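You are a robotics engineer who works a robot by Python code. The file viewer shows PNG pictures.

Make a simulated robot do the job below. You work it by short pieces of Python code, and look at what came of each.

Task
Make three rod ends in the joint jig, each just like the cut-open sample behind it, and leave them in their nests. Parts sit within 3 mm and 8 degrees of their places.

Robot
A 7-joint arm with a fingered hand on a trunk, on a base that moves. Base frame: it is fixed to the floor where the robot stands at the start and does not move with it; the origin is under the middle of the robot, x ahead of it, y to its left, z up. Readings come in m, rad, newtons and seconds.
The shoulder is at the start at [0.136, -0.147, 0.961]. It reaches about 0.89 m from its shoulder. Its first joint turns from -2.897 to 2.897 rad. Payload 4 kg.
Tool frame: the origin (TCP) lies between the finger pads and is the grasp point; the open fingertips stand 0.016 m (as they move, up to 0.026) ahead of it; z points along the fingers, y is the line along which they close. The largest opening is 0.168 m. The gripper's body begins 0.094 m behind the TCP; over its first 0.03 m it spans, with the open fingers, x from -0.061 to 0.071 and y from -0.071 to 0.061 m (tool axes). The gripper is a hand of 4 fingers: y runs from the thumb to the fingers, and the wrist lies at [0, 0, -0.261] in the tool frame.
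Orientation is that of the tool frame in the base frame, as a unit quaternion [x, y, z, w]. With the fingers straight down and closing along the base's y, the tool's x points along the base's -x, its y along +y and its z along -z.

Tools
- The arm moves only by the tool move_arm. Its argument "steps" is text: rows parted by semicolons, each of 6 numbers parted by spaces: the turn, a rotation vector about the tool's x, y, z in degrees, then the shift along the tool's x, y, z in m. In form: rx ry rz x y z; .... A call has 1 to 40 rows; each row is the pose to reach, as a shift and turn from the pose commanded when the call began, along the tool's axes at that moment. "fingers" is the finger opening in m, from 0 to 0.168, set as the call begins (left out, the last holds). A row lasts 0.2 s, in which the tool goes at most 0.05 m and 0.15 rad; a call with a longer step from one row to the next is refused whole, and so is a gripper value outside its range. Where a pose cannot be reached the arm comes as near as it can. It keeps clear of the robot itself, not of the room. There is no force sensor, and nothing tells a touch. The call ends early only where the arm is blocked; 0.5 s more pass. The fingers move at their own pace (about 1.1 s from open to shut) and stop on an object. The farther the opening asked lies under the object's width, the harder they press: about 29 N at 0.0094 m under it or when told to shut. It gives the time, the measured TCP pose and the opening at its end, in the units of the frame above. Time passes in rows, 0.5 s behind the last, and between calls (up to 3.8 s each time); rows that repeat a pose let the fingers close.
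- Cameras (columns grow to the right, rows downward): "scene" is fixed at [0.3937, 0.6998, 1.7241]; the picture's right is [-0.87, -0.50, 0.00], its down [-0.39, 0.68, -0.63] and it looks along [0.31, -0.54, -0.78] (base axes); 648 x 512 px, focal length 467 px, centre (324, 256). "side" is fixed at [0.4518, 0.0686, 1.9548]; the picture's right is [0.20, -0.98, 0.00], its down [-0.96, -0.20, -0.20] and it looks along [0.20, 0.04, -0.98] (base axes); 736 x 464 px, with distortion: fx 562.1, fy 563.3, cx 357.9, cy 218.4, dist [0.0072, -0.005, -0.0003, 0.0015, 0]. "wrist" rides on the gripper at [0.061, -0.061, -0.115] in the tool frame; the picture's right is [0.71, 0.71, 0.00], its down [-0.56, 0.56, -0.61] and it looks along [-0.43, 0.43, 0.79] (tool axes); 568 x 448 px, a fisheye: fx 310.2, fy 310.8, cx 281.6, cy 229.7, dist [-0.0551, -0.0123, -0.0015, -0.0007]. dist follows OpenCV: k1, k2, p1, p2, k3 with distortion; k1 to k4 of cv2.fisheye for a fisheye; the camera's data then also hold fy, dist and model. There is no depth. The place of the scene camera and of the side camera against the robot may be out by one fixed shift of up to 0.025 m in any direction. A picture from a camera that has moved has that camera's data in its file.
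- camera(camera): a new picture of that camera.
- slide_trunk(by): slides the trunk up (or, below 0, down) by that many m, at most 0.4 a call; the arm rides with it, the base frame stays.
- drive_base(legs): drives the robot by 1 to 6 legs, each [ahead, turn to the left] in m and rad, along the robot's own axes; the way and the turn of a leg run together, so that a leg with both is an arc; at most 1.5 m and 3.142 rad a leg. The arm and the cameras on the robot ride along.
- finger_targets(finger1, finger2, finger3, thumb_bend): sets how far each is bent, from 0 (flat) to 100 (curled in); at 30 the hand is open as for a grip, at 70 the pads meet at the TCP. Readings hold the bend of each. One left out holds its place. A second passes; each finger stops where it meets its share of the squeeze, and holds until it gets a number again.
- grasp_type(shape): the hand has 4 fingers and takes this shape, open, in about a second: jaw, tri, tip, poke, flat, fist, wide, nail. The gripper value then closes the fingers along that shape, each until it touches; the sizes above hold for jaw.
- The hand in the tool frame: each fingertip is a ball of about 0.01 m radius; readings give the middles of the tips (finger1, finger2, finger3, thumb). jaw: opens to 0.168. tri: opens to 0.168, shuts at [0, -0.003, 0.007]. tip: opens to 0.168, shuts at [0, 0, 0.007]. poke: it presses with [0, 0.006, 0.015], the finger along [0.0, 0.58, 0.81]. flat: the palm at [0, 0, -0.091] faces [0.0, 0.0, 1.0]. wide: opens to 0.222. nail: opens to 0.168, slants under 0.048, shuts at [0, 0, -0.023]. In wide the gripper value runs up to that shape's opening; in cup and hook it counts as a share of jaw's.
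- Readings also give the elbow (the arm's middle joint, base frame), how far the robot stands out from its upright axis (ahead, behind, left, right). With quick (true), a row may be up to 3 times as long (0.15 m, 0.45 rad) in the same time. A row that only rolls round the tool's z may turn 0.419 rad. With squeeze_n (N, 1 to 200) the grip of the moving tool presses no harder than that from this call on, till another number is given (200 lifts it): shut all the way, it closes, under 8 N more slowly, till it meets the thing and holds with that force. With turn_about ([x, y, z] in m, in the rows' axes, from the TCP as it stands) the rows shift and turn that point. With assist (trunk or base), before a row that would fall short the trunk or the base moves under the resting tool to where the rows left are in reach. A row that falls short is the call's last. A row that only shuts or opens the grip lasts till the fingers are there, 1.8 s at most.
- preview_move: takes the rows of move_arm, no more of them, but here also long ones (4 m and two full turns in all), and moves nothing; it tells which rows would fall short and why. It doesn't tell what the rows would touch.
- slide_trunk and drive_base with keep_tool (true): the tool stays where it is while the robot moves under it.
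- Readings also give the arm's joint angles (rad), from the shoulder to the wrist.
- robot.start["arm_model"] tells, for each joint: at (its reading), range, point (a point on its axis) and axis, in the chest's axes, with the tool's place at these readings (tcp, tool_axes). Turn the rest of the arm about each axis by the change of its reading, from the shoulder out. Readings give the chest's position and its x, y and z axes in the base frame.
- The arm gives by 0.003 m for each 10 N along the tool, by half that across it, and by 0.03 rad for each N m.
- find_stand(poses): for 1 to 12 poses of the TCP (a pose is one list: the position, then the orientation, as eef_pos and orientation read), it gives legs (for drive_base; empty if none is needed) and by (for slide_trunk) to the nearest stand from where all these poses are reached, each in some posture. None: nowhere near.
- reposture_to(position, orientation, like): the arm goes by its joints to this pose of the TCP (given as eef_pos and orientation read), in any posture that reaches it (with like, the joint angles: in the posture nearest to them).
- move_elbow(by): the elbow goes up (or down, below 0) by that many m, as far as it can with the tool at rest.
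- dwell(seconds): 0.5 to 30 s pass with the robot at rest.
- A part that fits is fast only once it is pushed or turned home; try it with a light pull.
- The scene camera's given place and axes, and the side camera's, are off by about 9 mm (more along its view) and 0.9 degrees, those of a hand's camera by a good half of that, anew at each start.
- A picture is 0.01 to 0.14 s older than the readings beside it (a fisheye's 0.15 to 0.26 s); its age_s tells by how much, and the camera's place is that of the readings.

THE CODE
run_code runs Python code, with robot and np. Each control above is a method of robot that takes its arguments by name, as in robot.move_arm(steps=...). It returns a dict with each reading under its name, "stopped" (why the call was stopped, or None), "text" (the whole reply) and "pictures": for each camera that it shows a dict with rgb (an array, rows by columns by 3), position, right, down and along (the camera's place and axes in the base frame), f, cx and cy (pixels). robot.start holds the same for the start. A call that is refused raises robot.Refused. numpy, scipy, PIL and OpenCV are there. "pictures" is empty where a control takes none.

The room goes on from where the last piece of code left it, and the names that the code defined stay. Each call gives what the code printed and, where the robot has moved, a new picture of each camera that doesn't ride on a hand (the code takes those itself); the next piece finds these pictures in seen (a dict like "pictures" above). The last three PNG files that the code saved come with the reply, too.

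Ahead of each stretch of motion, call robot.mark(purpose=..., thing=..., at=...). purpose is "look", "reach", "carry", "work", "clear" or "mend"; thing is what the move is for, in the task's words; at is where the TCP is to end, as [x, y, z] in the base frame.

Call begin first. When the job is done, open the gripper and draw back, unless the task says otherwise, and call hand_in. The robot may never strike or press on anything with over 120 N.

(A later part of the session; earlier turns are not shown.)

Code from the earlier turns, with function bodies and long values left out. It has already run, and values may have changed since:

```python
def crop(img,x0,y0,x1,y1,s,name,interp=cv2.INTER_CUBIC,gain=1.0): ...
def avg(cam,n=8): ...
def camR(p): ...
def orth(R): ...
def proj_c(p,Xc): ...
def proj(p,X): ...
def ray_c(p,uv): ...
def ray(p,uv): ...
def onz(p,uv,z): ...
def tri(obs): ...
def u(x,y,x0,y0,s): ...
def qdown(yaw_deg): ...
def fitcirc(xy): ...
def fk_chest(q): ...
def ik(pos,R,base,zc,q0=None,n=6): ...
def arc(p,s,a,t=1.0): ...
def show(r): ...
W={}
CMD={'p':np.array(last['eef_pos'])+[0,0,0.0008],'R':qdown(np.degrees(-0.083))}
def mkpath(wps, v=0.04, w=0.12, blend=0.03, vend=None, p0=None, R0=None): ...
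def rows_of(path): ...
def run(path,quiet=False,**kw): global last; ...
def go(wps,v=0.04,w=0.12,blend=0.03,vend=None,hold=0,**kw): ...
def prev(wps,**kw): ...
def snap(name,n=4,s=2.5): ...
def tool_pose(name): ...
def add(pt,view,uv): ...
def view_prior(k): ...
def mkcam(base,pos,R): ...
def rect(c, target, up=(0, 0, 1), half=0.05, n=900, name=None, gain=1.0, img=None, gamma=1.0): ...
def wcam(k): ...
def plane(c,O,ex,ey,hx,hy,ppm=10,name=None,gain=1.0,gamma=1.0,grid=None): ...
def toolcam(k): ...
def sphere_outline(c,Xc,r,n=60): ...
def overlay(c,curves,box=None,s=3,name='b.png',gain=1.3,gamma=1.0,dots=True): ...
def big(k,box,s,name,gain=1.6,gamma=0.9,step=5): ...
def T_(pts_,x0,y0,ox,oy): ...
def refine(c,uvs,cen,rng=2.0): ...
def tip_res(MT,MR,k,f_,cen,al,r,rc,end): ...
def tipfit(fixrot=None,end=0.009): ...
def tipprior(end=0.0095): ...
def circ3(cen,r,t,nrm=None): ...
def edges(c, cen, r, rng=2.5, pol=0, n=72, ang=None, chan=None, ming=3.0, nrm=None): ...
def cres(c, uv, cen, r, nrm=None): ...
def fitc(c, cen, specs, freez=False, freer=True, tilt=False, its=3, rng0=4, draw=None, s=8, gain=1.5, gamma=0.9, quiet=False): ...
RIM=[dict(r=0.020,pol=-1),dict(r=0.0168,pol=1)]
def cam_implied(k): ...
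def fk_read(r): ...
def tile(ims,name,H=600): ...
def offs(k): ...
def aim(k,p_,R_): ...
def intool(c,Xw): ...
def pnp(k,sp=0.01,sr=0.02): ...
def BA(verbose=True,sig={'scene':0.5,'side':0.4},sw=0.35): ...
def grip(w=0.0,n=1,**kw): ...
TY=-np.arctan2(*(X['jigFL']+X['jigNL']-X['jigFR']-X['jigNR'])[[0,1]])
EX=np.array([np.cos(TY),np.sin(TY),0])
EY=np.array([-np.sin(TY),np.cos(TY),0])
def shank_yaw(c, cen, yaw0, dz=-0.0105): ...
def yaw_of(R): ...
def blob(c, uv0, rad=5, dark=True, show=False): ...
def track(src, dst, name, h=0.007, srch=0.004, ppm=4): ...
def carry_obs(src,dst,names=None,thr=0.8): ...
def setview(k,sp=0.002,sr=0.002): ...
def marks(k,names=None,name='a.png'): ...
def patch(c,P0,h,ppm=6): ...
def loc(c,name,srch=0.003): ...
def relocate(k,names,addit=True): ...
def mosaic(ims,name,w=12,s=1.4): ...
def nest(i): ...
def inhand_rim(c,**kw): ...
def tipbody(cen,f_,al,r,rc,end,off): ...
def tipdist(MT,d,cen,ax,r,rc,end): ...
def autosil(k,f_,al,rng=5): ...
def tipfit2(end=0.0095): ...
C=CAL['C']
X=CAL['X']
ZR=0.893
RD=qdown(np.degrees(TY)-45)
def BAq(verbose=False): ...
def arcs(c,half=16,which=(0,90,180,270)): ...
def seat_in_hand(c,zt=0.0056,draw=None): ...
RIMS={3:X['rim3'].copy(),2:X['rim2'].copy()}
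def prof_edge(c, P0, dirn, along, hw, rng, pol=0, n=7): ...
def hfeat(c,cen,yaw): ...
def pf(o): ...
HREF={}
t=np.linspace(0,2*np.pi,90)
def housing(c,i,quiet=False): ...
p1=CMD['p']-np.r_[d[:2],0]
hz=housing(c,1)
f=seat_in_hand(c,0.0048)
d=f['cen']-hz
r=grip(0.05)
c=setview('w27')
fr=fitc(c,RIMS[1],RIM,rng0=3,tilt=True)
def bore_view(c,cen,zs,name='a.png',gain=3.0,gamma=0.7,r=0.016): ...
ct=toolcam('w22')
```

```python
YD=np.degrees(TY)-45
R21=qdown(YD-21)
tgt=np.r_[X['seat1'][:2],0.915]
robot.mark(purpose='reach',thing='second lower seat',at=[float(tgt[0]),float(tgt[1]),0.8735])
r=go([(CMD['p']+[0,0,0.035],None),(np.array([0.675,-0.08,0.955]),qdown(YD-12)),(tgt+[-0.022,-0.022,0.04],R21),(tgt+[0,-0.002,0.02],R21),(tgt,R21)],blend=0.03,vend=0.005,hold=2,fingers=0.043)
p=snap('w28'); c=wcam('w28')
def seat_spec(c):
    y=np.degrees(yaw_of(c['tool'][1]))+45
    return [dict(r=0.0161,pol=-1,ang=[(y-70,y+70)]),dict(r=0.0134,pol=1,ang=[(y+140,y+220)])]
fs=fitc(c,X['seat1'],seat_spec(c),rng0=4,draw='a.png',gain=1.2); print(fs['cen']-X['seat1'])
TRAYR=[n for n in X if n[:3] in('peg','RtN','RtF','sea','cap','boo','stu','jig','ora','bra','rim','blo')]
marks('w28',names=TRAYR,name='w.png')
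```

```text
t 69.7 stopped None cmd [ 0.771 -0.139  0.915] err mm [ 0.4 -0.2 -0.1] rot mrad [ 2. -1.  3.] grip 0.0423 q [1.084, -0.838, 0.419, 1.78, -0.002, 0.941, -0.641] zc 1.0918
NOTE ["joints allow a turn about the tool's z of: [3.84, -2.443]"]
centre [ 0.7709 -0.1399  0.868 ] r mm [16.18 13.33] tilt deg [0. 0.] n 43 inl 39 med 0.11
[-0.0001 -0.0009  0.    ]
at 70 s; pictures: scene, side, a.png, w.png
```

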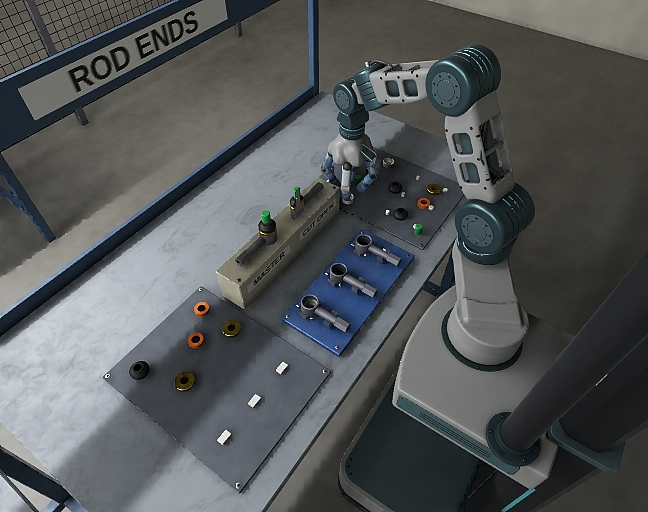

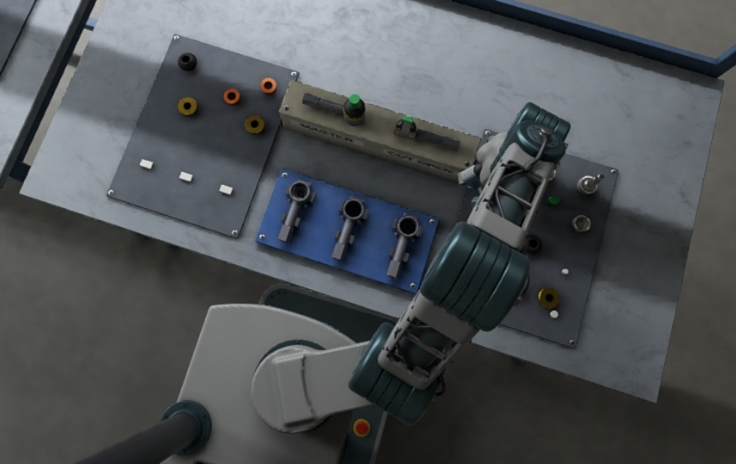

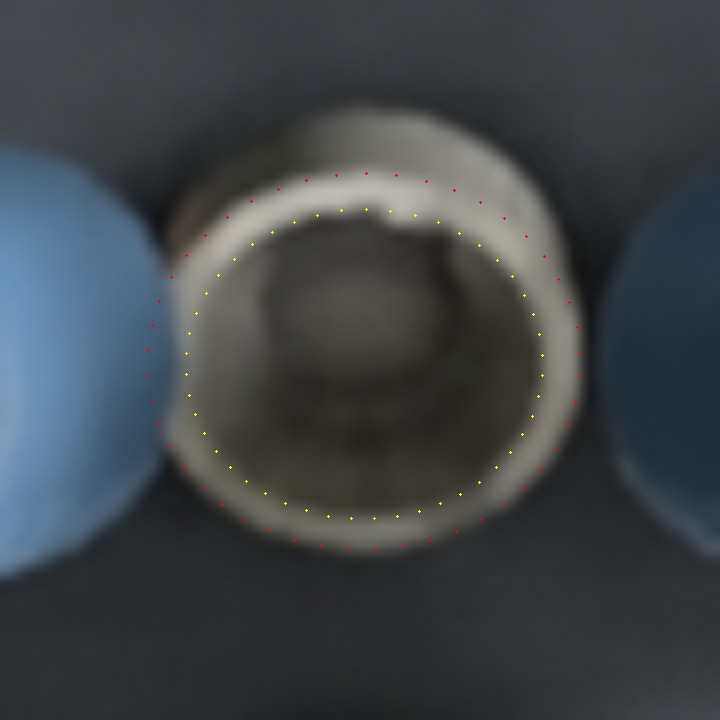

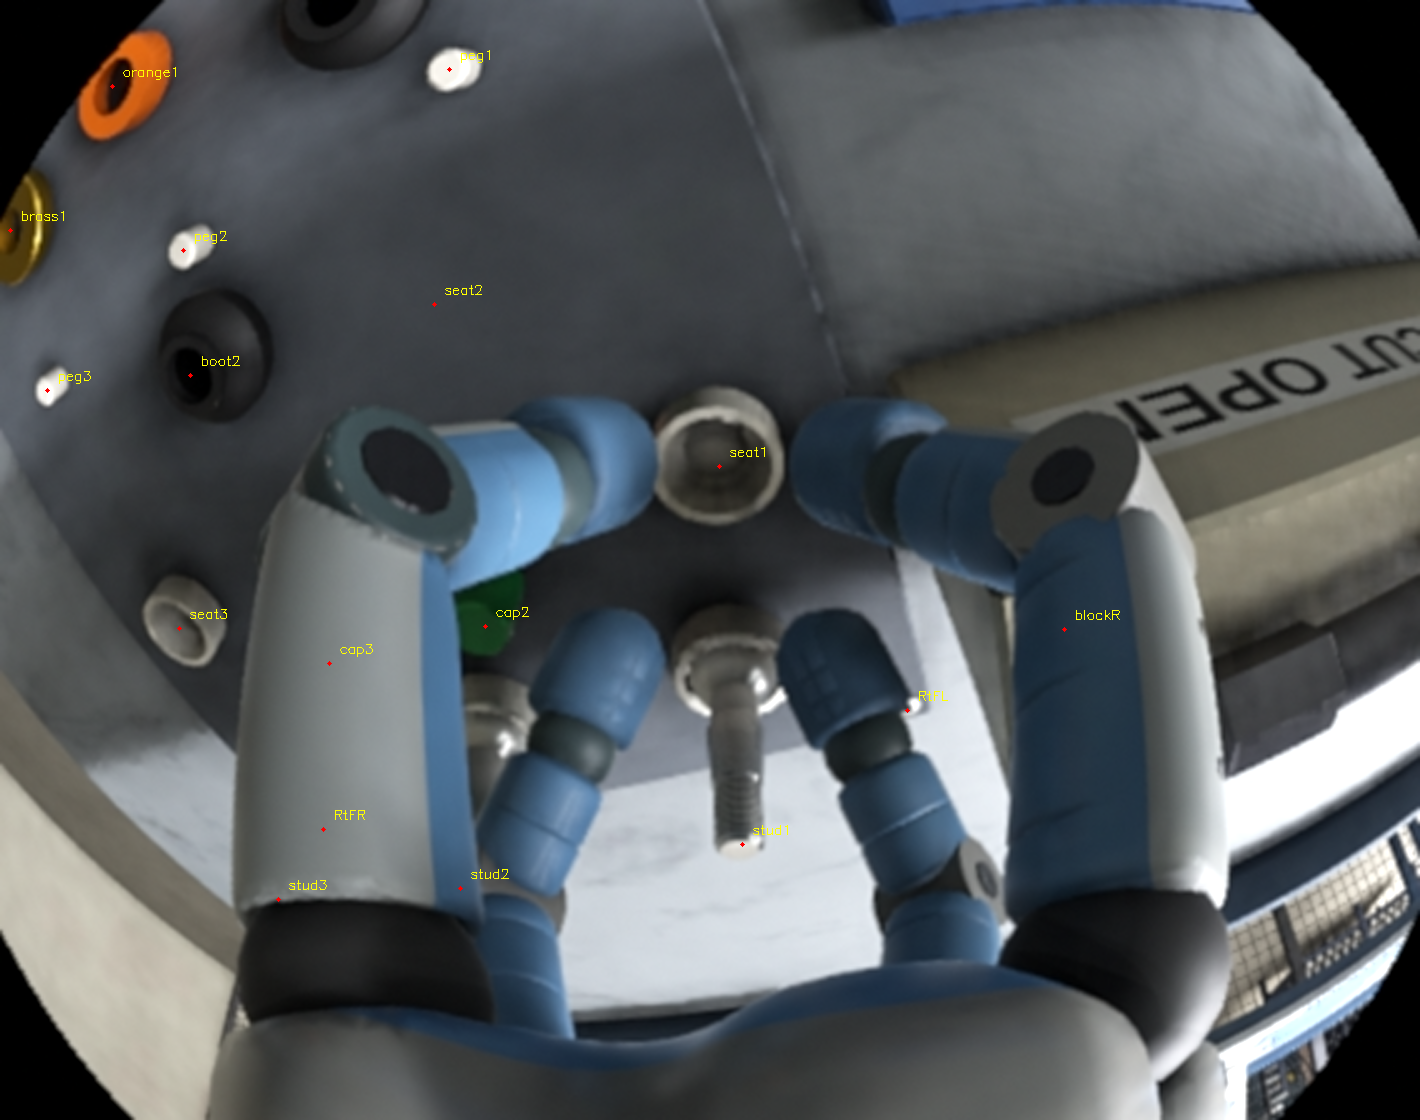

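```python
add('seat1','w28',proj(c,fs['cen'])[0])
for k,xy in {'peg1':(448,70),'peg2':(183,250),'peg3':(48,390),'orange1':(115,86),'boot2':(192,374),'seat3':(177,627),'stud1':(739,847),'cap2':(483,629)}.items(): add(k,'w28',u(*xy,0,0,2.5))
c=setview('w28'); fs=fitc(c,X['seat1'],seat_spec(c),rng0=3)
def descend(k,cen,z,R,fingers=None,kxy=0.7,v=0.016,hold=2):
    dp,dR=offs(k); p1=np.r_[cen[:2],z]-dp*np.array([kxy,kxy,0.0])
    kw={} if fingers is None else dict(fingers=fingers)
    return go([(np.r_[p1[:2],(CMD['p'][2]+z)/2],R),(p1,R)],v=v,vend=0.004,blend=0.01,hold=hold,**kw)
r=descend('w28',fs['cen'],0.8735,R21)
p=snap('w29'); c=wcam('w29')
def scaled(c,f,r0,j=0):
    cen=c['position']+(f['cen']-c['position'])*r0/f['r'][j]; print('by size: in tool',(intool(c,cen)*1000).round(1)); return cen
f2=fitc(c,fs['cen'],[dict(r=0.01621,pol=-1,ang=[(np.degrees(yaw_of(c['tool'][1]))+45-100,np.degrees(yaw_of(c['tool'][1]))+45+100)]+arcs(c,30,(180,)))],rng0=4,draw='a.png',gain=1.3); cen=scaled(c,f2,0.01621)
it=intool(c,cen)
if np.hypot(*it[:2])<0.003 and it[2]<0.0075:
    r=grip(0.0,squeeze_n=10)
    p=snap('w30'); c=wcam('w30'); f=seat_in_hand(c,it[2]-0.0004)
```

```text
w28 pnp mm/mrad [ 0.1  0.7 -0.1 -0.9  4.3  2.9] sd [0.2 0.2 0.2 1.5 1.6 1.1] res [-0.6  0.1 -0.2 -0.5  0.2  0.1  0.2  0.2 -1.   0.5  0.5  0.2  0.5  0.2  0.2 -0.7 -0.3 -0.5]
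centre [ 0.7707 -0.1392  0.868 ] r mm [16.19 13.26] tilt deg [0. 0.] n 43 inl 39 med 0.10
t 71.4 stopped None cmd [ 0.7705 -0.1394  0.8735] err mm [ 0.3 -0.3  0.5] rot mrad [ 2. -1.  3.] grip 0.0423 q [1.082, -0.836, 0.501, 1.817, -0.002, 0.822, -0.642] zc 1.0918
NOTE ["joints allow a turn about the tool's z of: [3.84, -2.443]"]
centre [ 0.7708 -0.1399  0.868 ] r mm [16.18] tilt deg [0. 0.] n 52 inl 52 med 0.12
by size: in tool [-0.6 -0.2  6.3]
t 72.6 stopped None cmd [ 0.7705 -0.1394  0.8735] err mm [ 0.3 -0.4  0.6] rot mrad [ 2. -1.  3.] grip 0.0257 q [1.082, -0.836, 0.501, 1.817, -0.002, 0.822, -0.642] zc 1.0918
NOTE ["joints allow a turn about the tool's z of: [3.84, -2.443]"]
tips [[0.0224, 0.0006, 0.007], [-0.0002, 0.0239, 0.0067], [-0.0234, 0.0001, 0.0063], [0.0001, -0.0212, 0.0067]] [64.0, 63.0, 63.0, 65.0]
centre [ 0.7718 -0.1391  0.8683] r mm [16.07 13.12] tilt deg [0. 0.] n 30 inl 28 med 0.13
seat in tool [-0.    0.97  5.89]
at 73 s; pictures: scene, side, a.png, w.png
```

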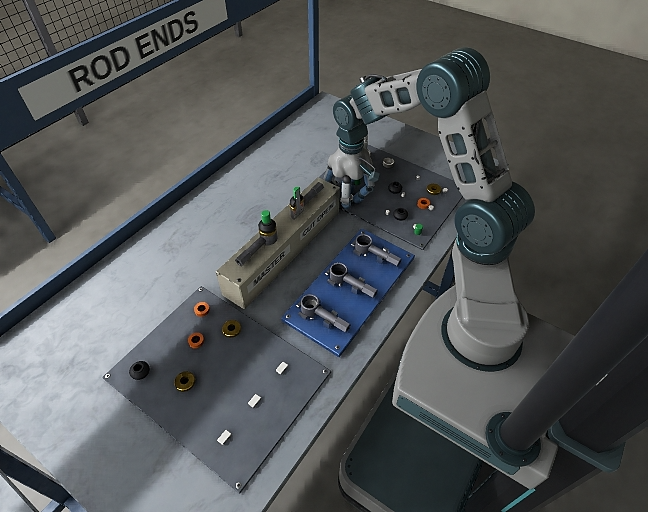

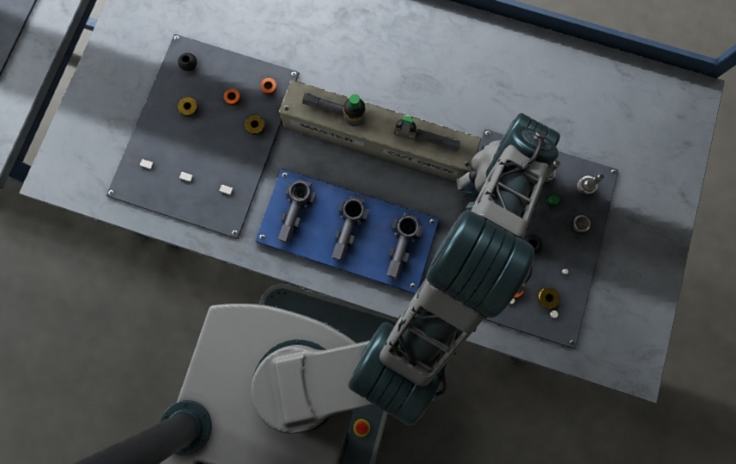

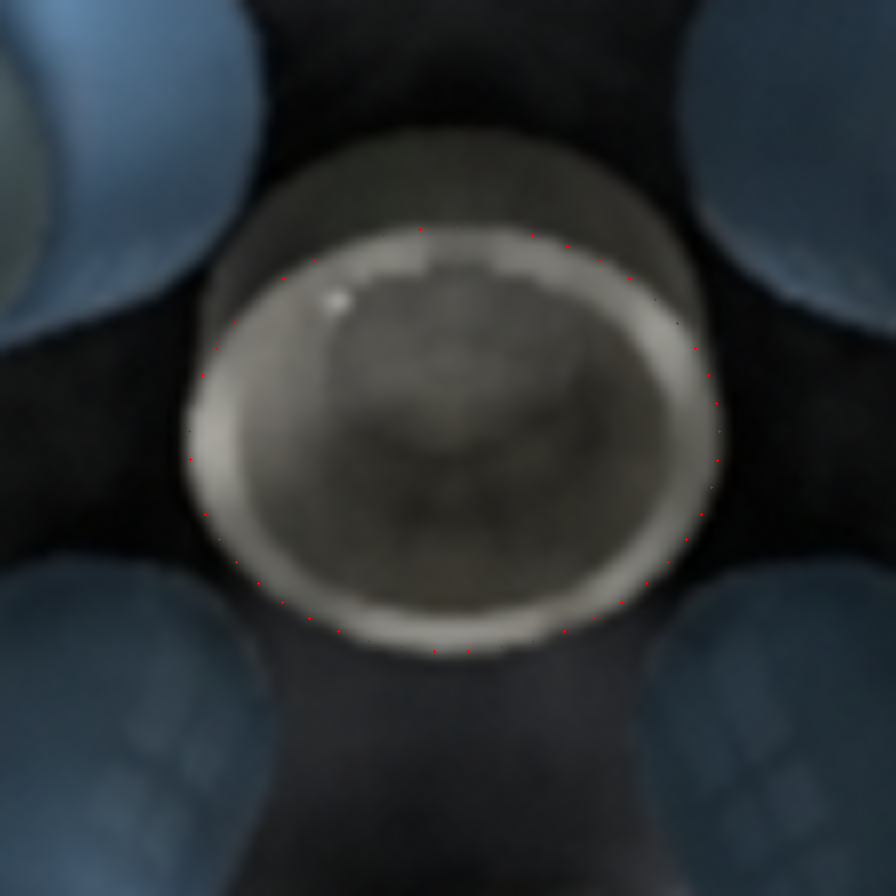

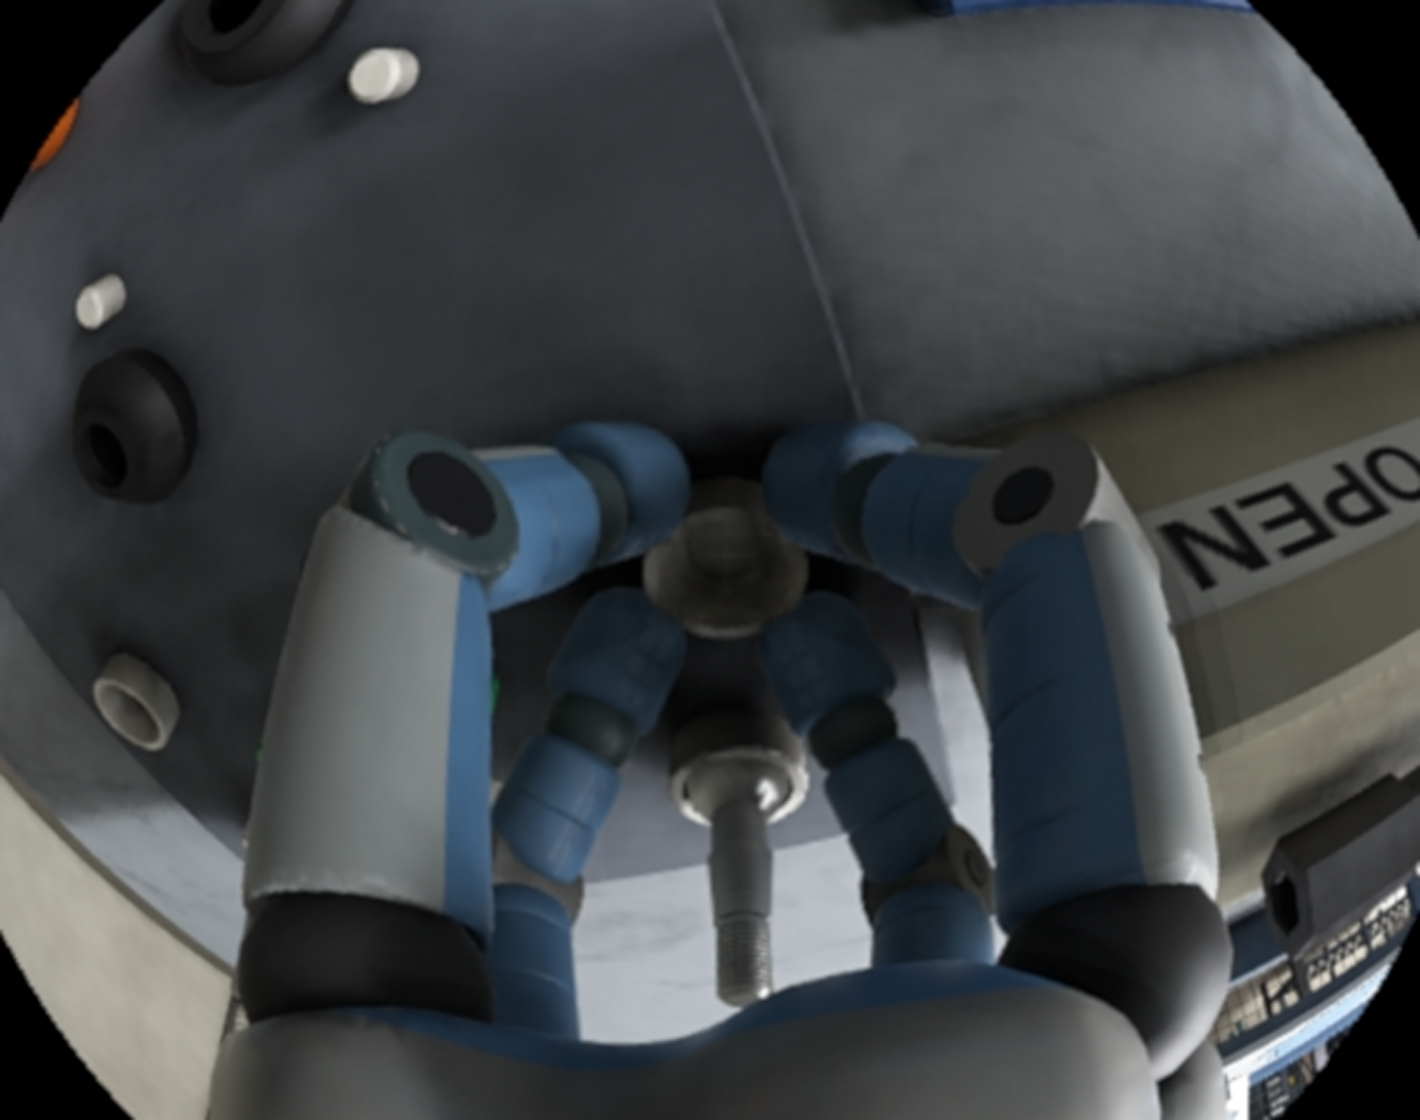

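```python
rel=RD.apply([-0.0004,0.0014,0.0052])
tgt=RIMS[2]+[0,0,0.0125+0.006]-rel
robot.mark(purpose='carry',thing='second lower seat',at=[float(x) for x in RIMS[2]+[0,0,0.016]])
P0=CMD['p'].copy()
r=go([(np.r_[P0[:2]+[-0.001,-0.002],0.93],None),(np.array([0.715,-0.135,0.95]),qdown(YD-16)),(np.array([0.668,-0.02,0.942]),qdown(YD-5)),(tgt+[0,-0.005,0.022],RD),(tgt,RD)],blend=0.02,vend=0.005,hold=3); print(r['fingertips'])
p=snap('w31'); c=wcam('w31'); f=seat_in_hand(c,0.0052,draw='a.png'); JIGN=[n for n in X if n[:3] in('pin','jig','rim','LtN','RtN')]; marks('w31',names=JIGN,name='w.png')
hz=housing(c,2); d=f['cen']-hz; print('seat-rim',d@EX,d@EY,d[2]-0.0125)
```

```text
t 76.5 stopped None cmd [0.6684 0.108  0.9165] err mm [-0.7 -0.2 -1.1] rot mrad [2. 4. 2.] grip 0.024 q [0.819, -1.299, -0.045, 2.403, -0.003, 0.785, -0.278] zc 1.0918
NOTE ["joints allow a turn about the tool's z of: [3.316, -2.618]"]
[[0.0224, 0.0006, 0.007], [-0.0002, 0.0239, 0.0067], [-0.0234, 0.0001, 0.0063], [0.0001, -0.0212, 0.0067]]
centre [0.6686 0.1078 0.9107] r mm [16.01 13.2 ] tilt deg [-0. -0.] n 36 inl 33 med 0.11
seat in tool [-0.12  1.13  5.2 ]
housing {'hexin': -2.24, 'hexout': -0.44, 'hx': -0.3, 'hxw': 0.48, 'tp': -0.34, 'tpw': 0.24, 'sh': -0.78, 'shw': 0.96, 'bore': -1.16} dx,dy -0.72 -0.61
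seat-rim -0.00034090083384744307 -0.00027966445417264296 0.00537682074959862
at 77 s; pictures: scene, side, a.png, w.png
```

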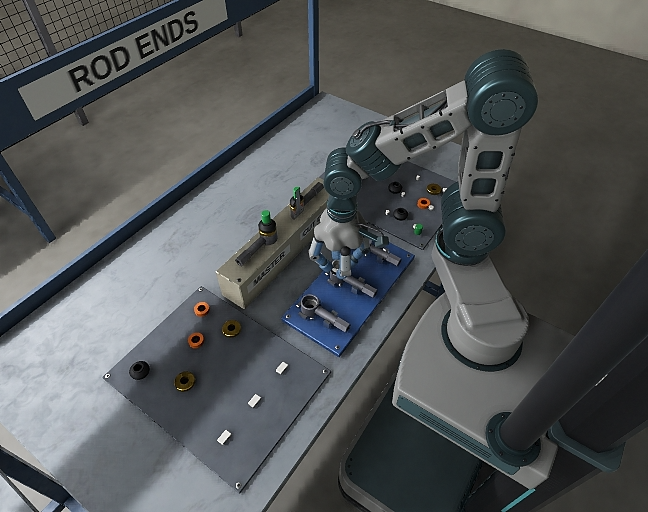

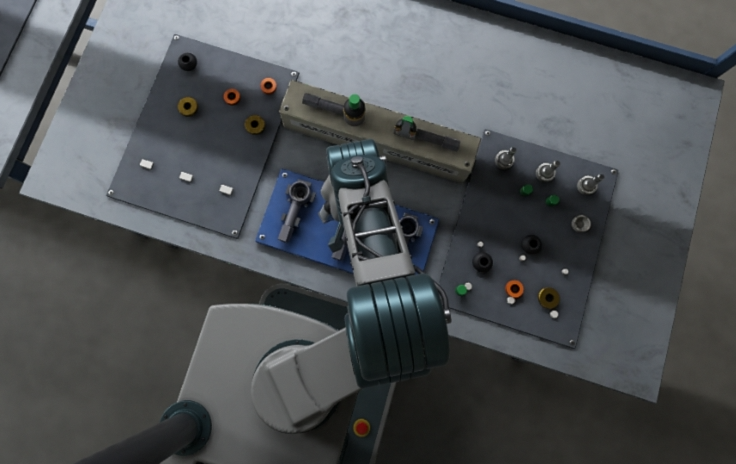

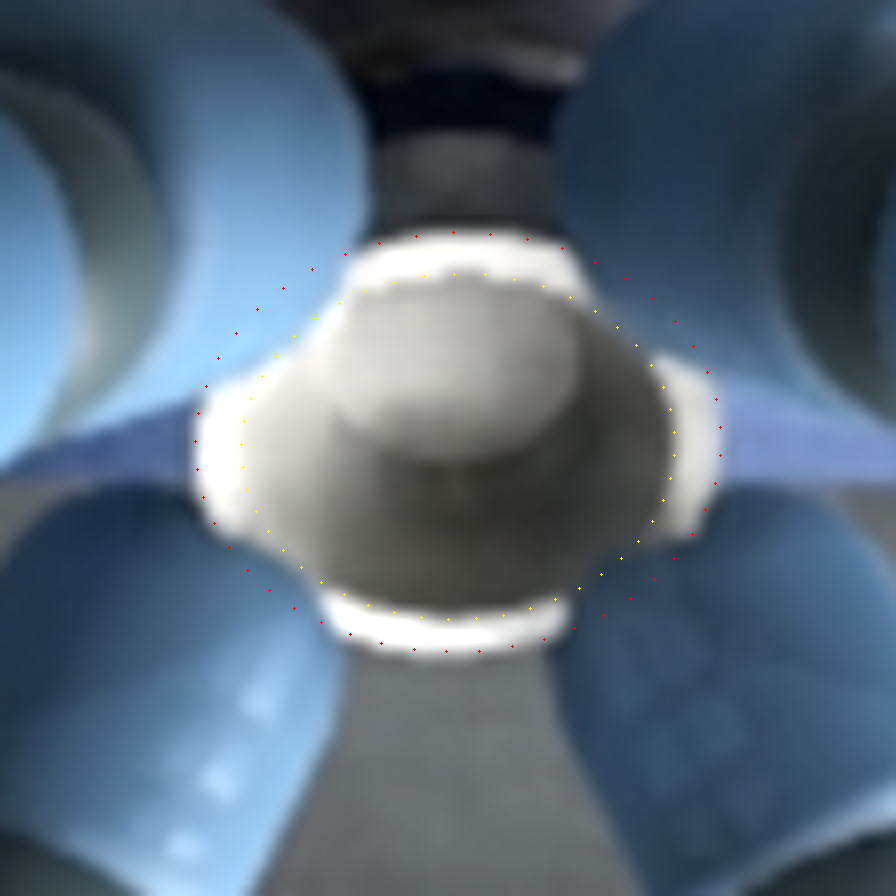

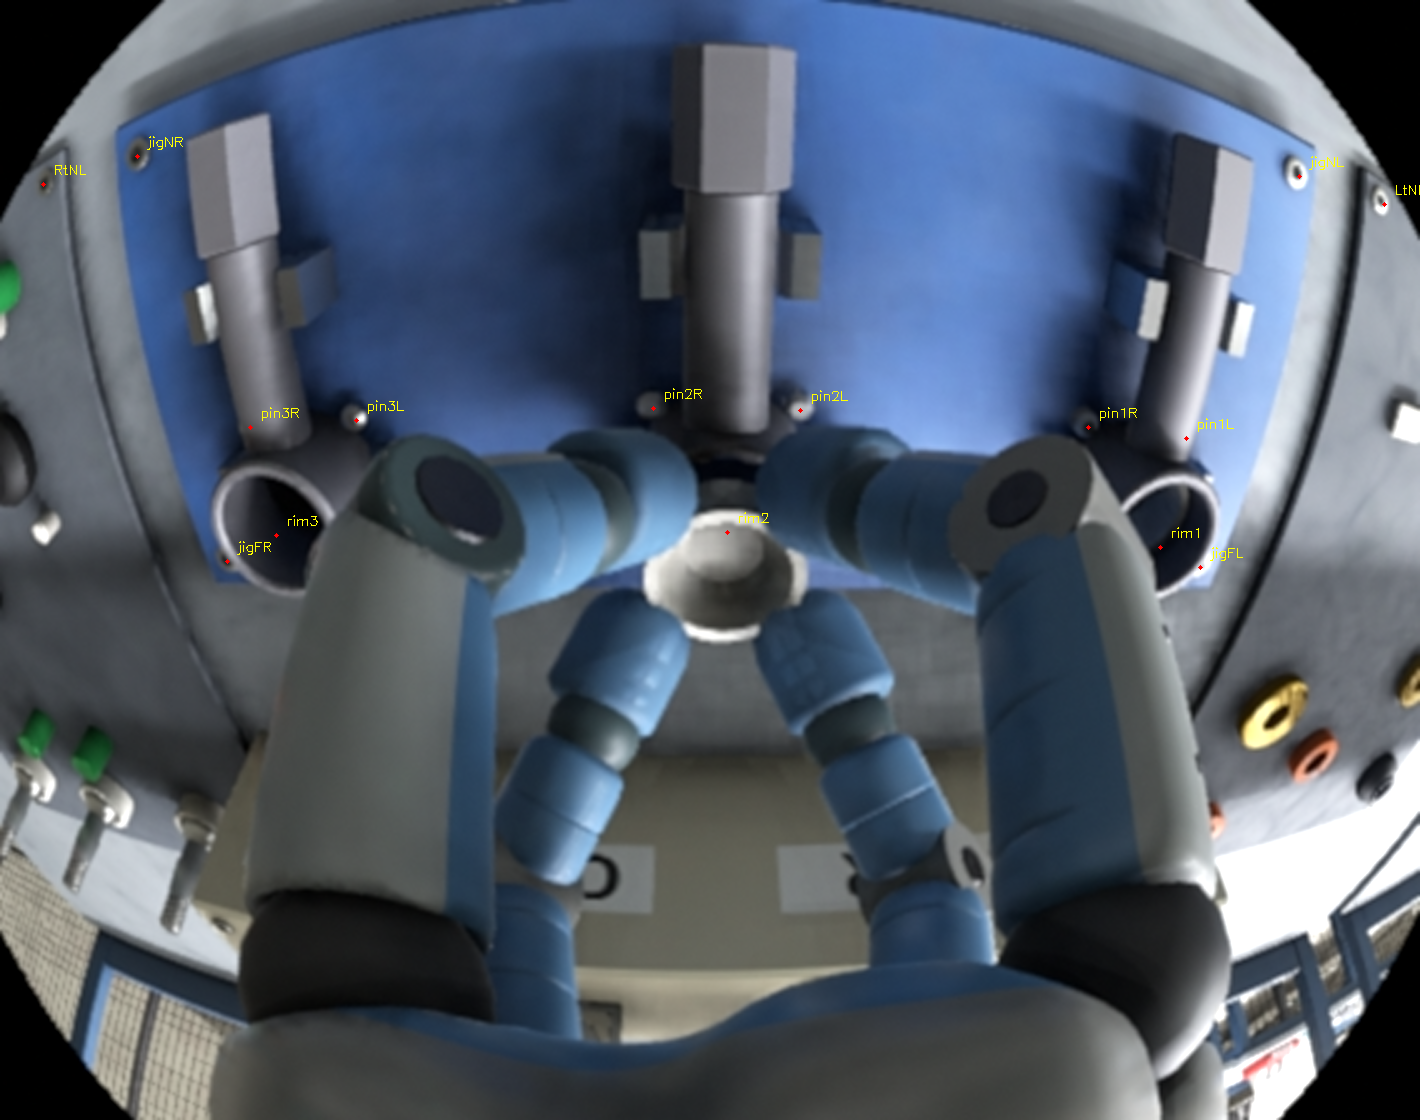

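```python
for k,xy in {'jigNL':(1296,173),'LtNR':(1381,201),'jigNR':(137,155),'RtNL':(44,184),'pin3L':(355,417),'pin2R':(652,405),'pin2L':(800,407),'pin1R':(1086,423),'brassL2':(1276,718),'orL1':(1317,761)}.items(): add(k,'w31',u(*xy,0,0,2.5))
c=setview('w31'); f=seat_in_hand(c,0.0057); hz=housing(c,2); d=f['cen']-hz; h=d[2]-0.0125; print('seat-rim',d@EX,d@EY,h); it0=intool(c,f['cen'])
p1=CMD['p']-np.r_[d[:2],0]
r=go([(p1+[0,0,-0.003],None),(p1+[0,0,-h-0.004],None)],v=0.004,blend=0.002,vend=0.0015,hold=2)
p=snap('w32'); carry_obs('w31','w32'); c=setview('w32')
hz=housing(c,2); f=seat_in_hand(c,0.0057); d=f['cen']-hz; h=d[2]-0.0125; print('seat-rim',d@EX,d@EY,h,'tool-cmd',c['tool'][0]-CMD['p'])
if h<-0.002 and np.hypot(*d[:2])<0.0009 and np.linalg.norm(intool(c,f['cen'])-it0)<0.0009:
    robot.mark(purpose='clear',thing='second lower seat',at=[float(CMD['p'][0]),float(CMD['p'][1]),0.94])
    r=grip(0.05)
    p=snap('w33'); carry_obs('w32','w33'); c=setview('w33')
    fr=fitc(c,RIMS[2],RIM,rng0=3,tilt=True); print(fr['cen']-RIMS[2]); bore_view(c,fr['cen'],[ZR-0.014])
```

```text
w31 pnp mm/mrad [ 0.6  0.3  0.8  1.5  0.2 -0.3] sd [0.2 0.2 0.2 1.2 1.5 0.7] res [ 0.1 -0.1  0.1 -0.1 -0.  -0.4  0.2  0.   0.3  0.4 -0.1  0.1 -0.4 -0.2 -0.   0.3  0.5 -0.4 -0.2  0.1]
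centre [0.6695 0.1081 0.911 ] r mm [16.08 13.26] tilt deg [-0. -0.] n 36 inl 34 med 0.11
seat in tool [-0.38  1.43  5.7 ]
housing {'hexin': -1.56, 'hexout': 0.04, 'hx': 0.14, 'hxw': 0.64, 'tp': 0.1, 'tpw': 0.32, 'sh': -0.36, 'shw': 1.0, 'bore': -0.24} dx,dy -0.14 -0.19
seat-rim -4.704561122293189e-06 -0.0003356793975144461 0.00568411376654827
t 78.2 stopped None cmd [0.6684 0.1083 0.9068] err mm [-1.1  1.4  0.7] rot mrad [-0.  4.  2.] grip 0.026 q [0.812, -1.295, -0.021, 2.416, -0.003, 0.749, -0.274] zc 1.0918
NOTE ["joints allow a turn about the tool's z of: [3.316, -2.618]"]
[('jigNL', 0.99), ('jigNR', 0.99), ('RtNL', 0.66), ('LtNR', 0.77), ('pin3L', 0.98), ('pin2R', 0.67), ('pin2L', 0.91), ('pin1R', 0.69)]
w32 pnp mm/mrad [ 0.8 -1.5  0.5  1.5  0.2 -0.8] sd [0.2 0.2 0.3 1.6 1.9 1. ] res [ 0.3 -0.1 -0.  -0.2  0.4 -0.  -0.5  0.2]
housing {'hexin': -0.92, 'hexout': 0.6, 'hx': -0.62, 'hxw': 0.64, 'tp': -0.68, 'tpw': 0.36, 'sh': -1.24, 'shw': -1.4, 'bore': -1.96} dx,dy 0.46 -1.05
centre [0.6701 0.1087 0.9021] r mm [16.11 13.34] tilt deg [-0.  0.] n 36 inl 36 med 0.17
seat in tool [-0.71  1.58  5.69]
seat-rim -8.35850033650715e-05 0.0012520616503872669 -0.003199187284791783 tool-cmd [ 0.     -0.0001  0.001 ]
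at 78 s; pictures: scene, side, w.png
```

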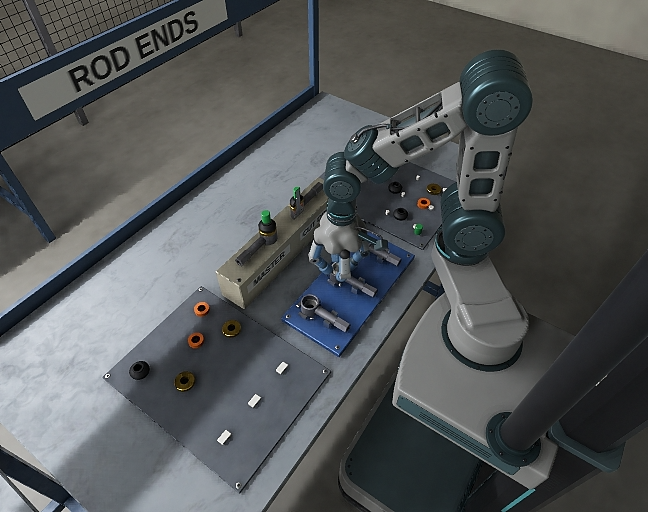

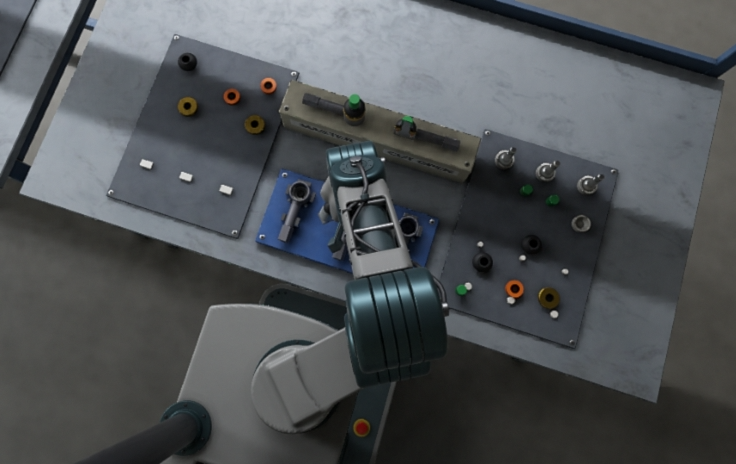

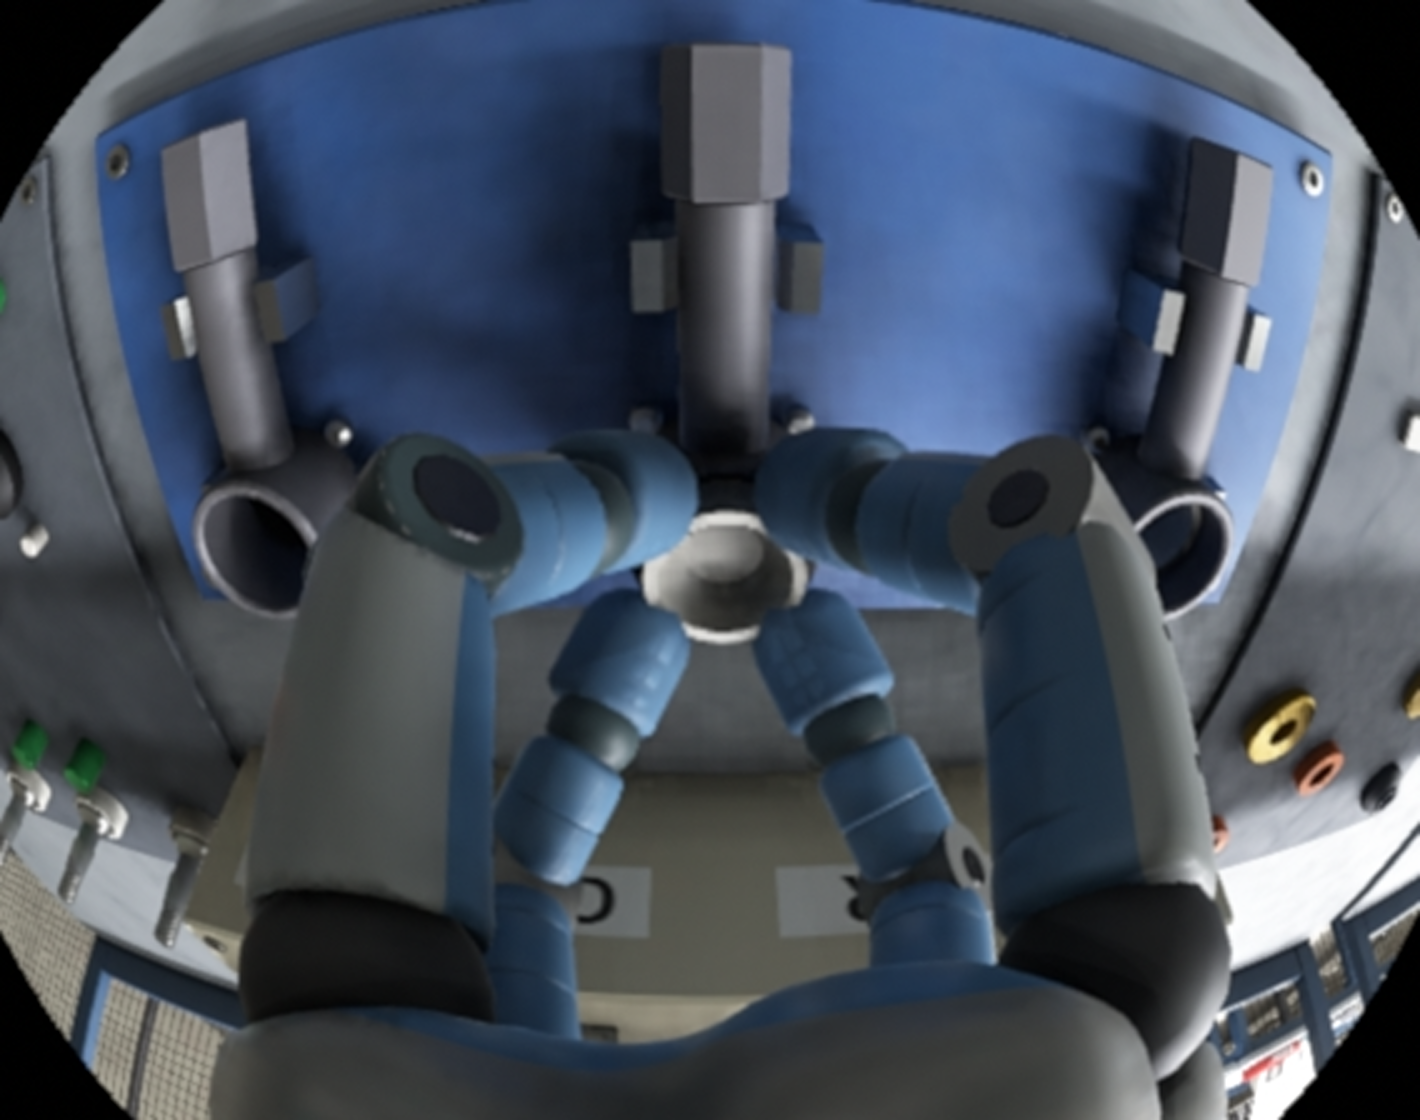

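```python
robot.mark(purpose='clear',thing='second lower seat',at=[float(CMD['p'][0]),float(CMD['p'][1]),0.94])
r=grip(0.05)
p=snap('w33'); carry_obs('w32','w33'); c=setview('w33')
fr=fitc(c,RIMS[2],RIM,rng0=3,tilt=True); print(fr['cen']-RIMS[2]); bore_view(c,fr['cen'],[ZR-0.014]); print(pf(hfeat(c,fr['cen'],TY)))
```

```text
t 79.4 stopped None cmd [0.6684 0.1083 0.9068] err mm [-1.   0.5 -1.3] rot mrad [-0.  4.  2.] grip 0.0505 q [0.813, -1.295, -0.017, 2.417, -0.003, 0.744, -0.274] zc 1.0918
NOTE ["joints allow a turn about the tool's z of: [3.316, -2.618]"]
tips [[0.0352, 0.0, 0.0075], [-0.0002, 0.0352, 0.0068], [-0.0351, 0.0004, 0.007], [-0.0004, -0.0352, 0.0069]] [58.0, 58.0, 58.0, 58.0]
[('jigNL', 0.99), ('jigNR', 0.98), ('pin3L', 0), ('pin2L', 0.65)]
w33 pnp mm/mrad [1.  0.1 0.8 0.1 0.  0.2] sd [0.2 0.5 0.4 2.  2.  1.2] res [ 0. -0.  0.  0.]
centre [0.6704 0.1093 0.8928] r mm [19.5  17.11] tilt deg [-0.3  0.3] n 118 inl 98 med 0.17
[ 0.0007  0.0007 -0.    ]
{'hexin': -1.84, 'hexout': -0.16, 'hx': -1.12, 'hxw': 0.6, 'tp': -1.14, 'tpw': 0.32, 'sh': -1.1, 'shw': 0.48, 'bore': -0.2}
at 79 s; pictures: scene, side, w.png, a.png
```

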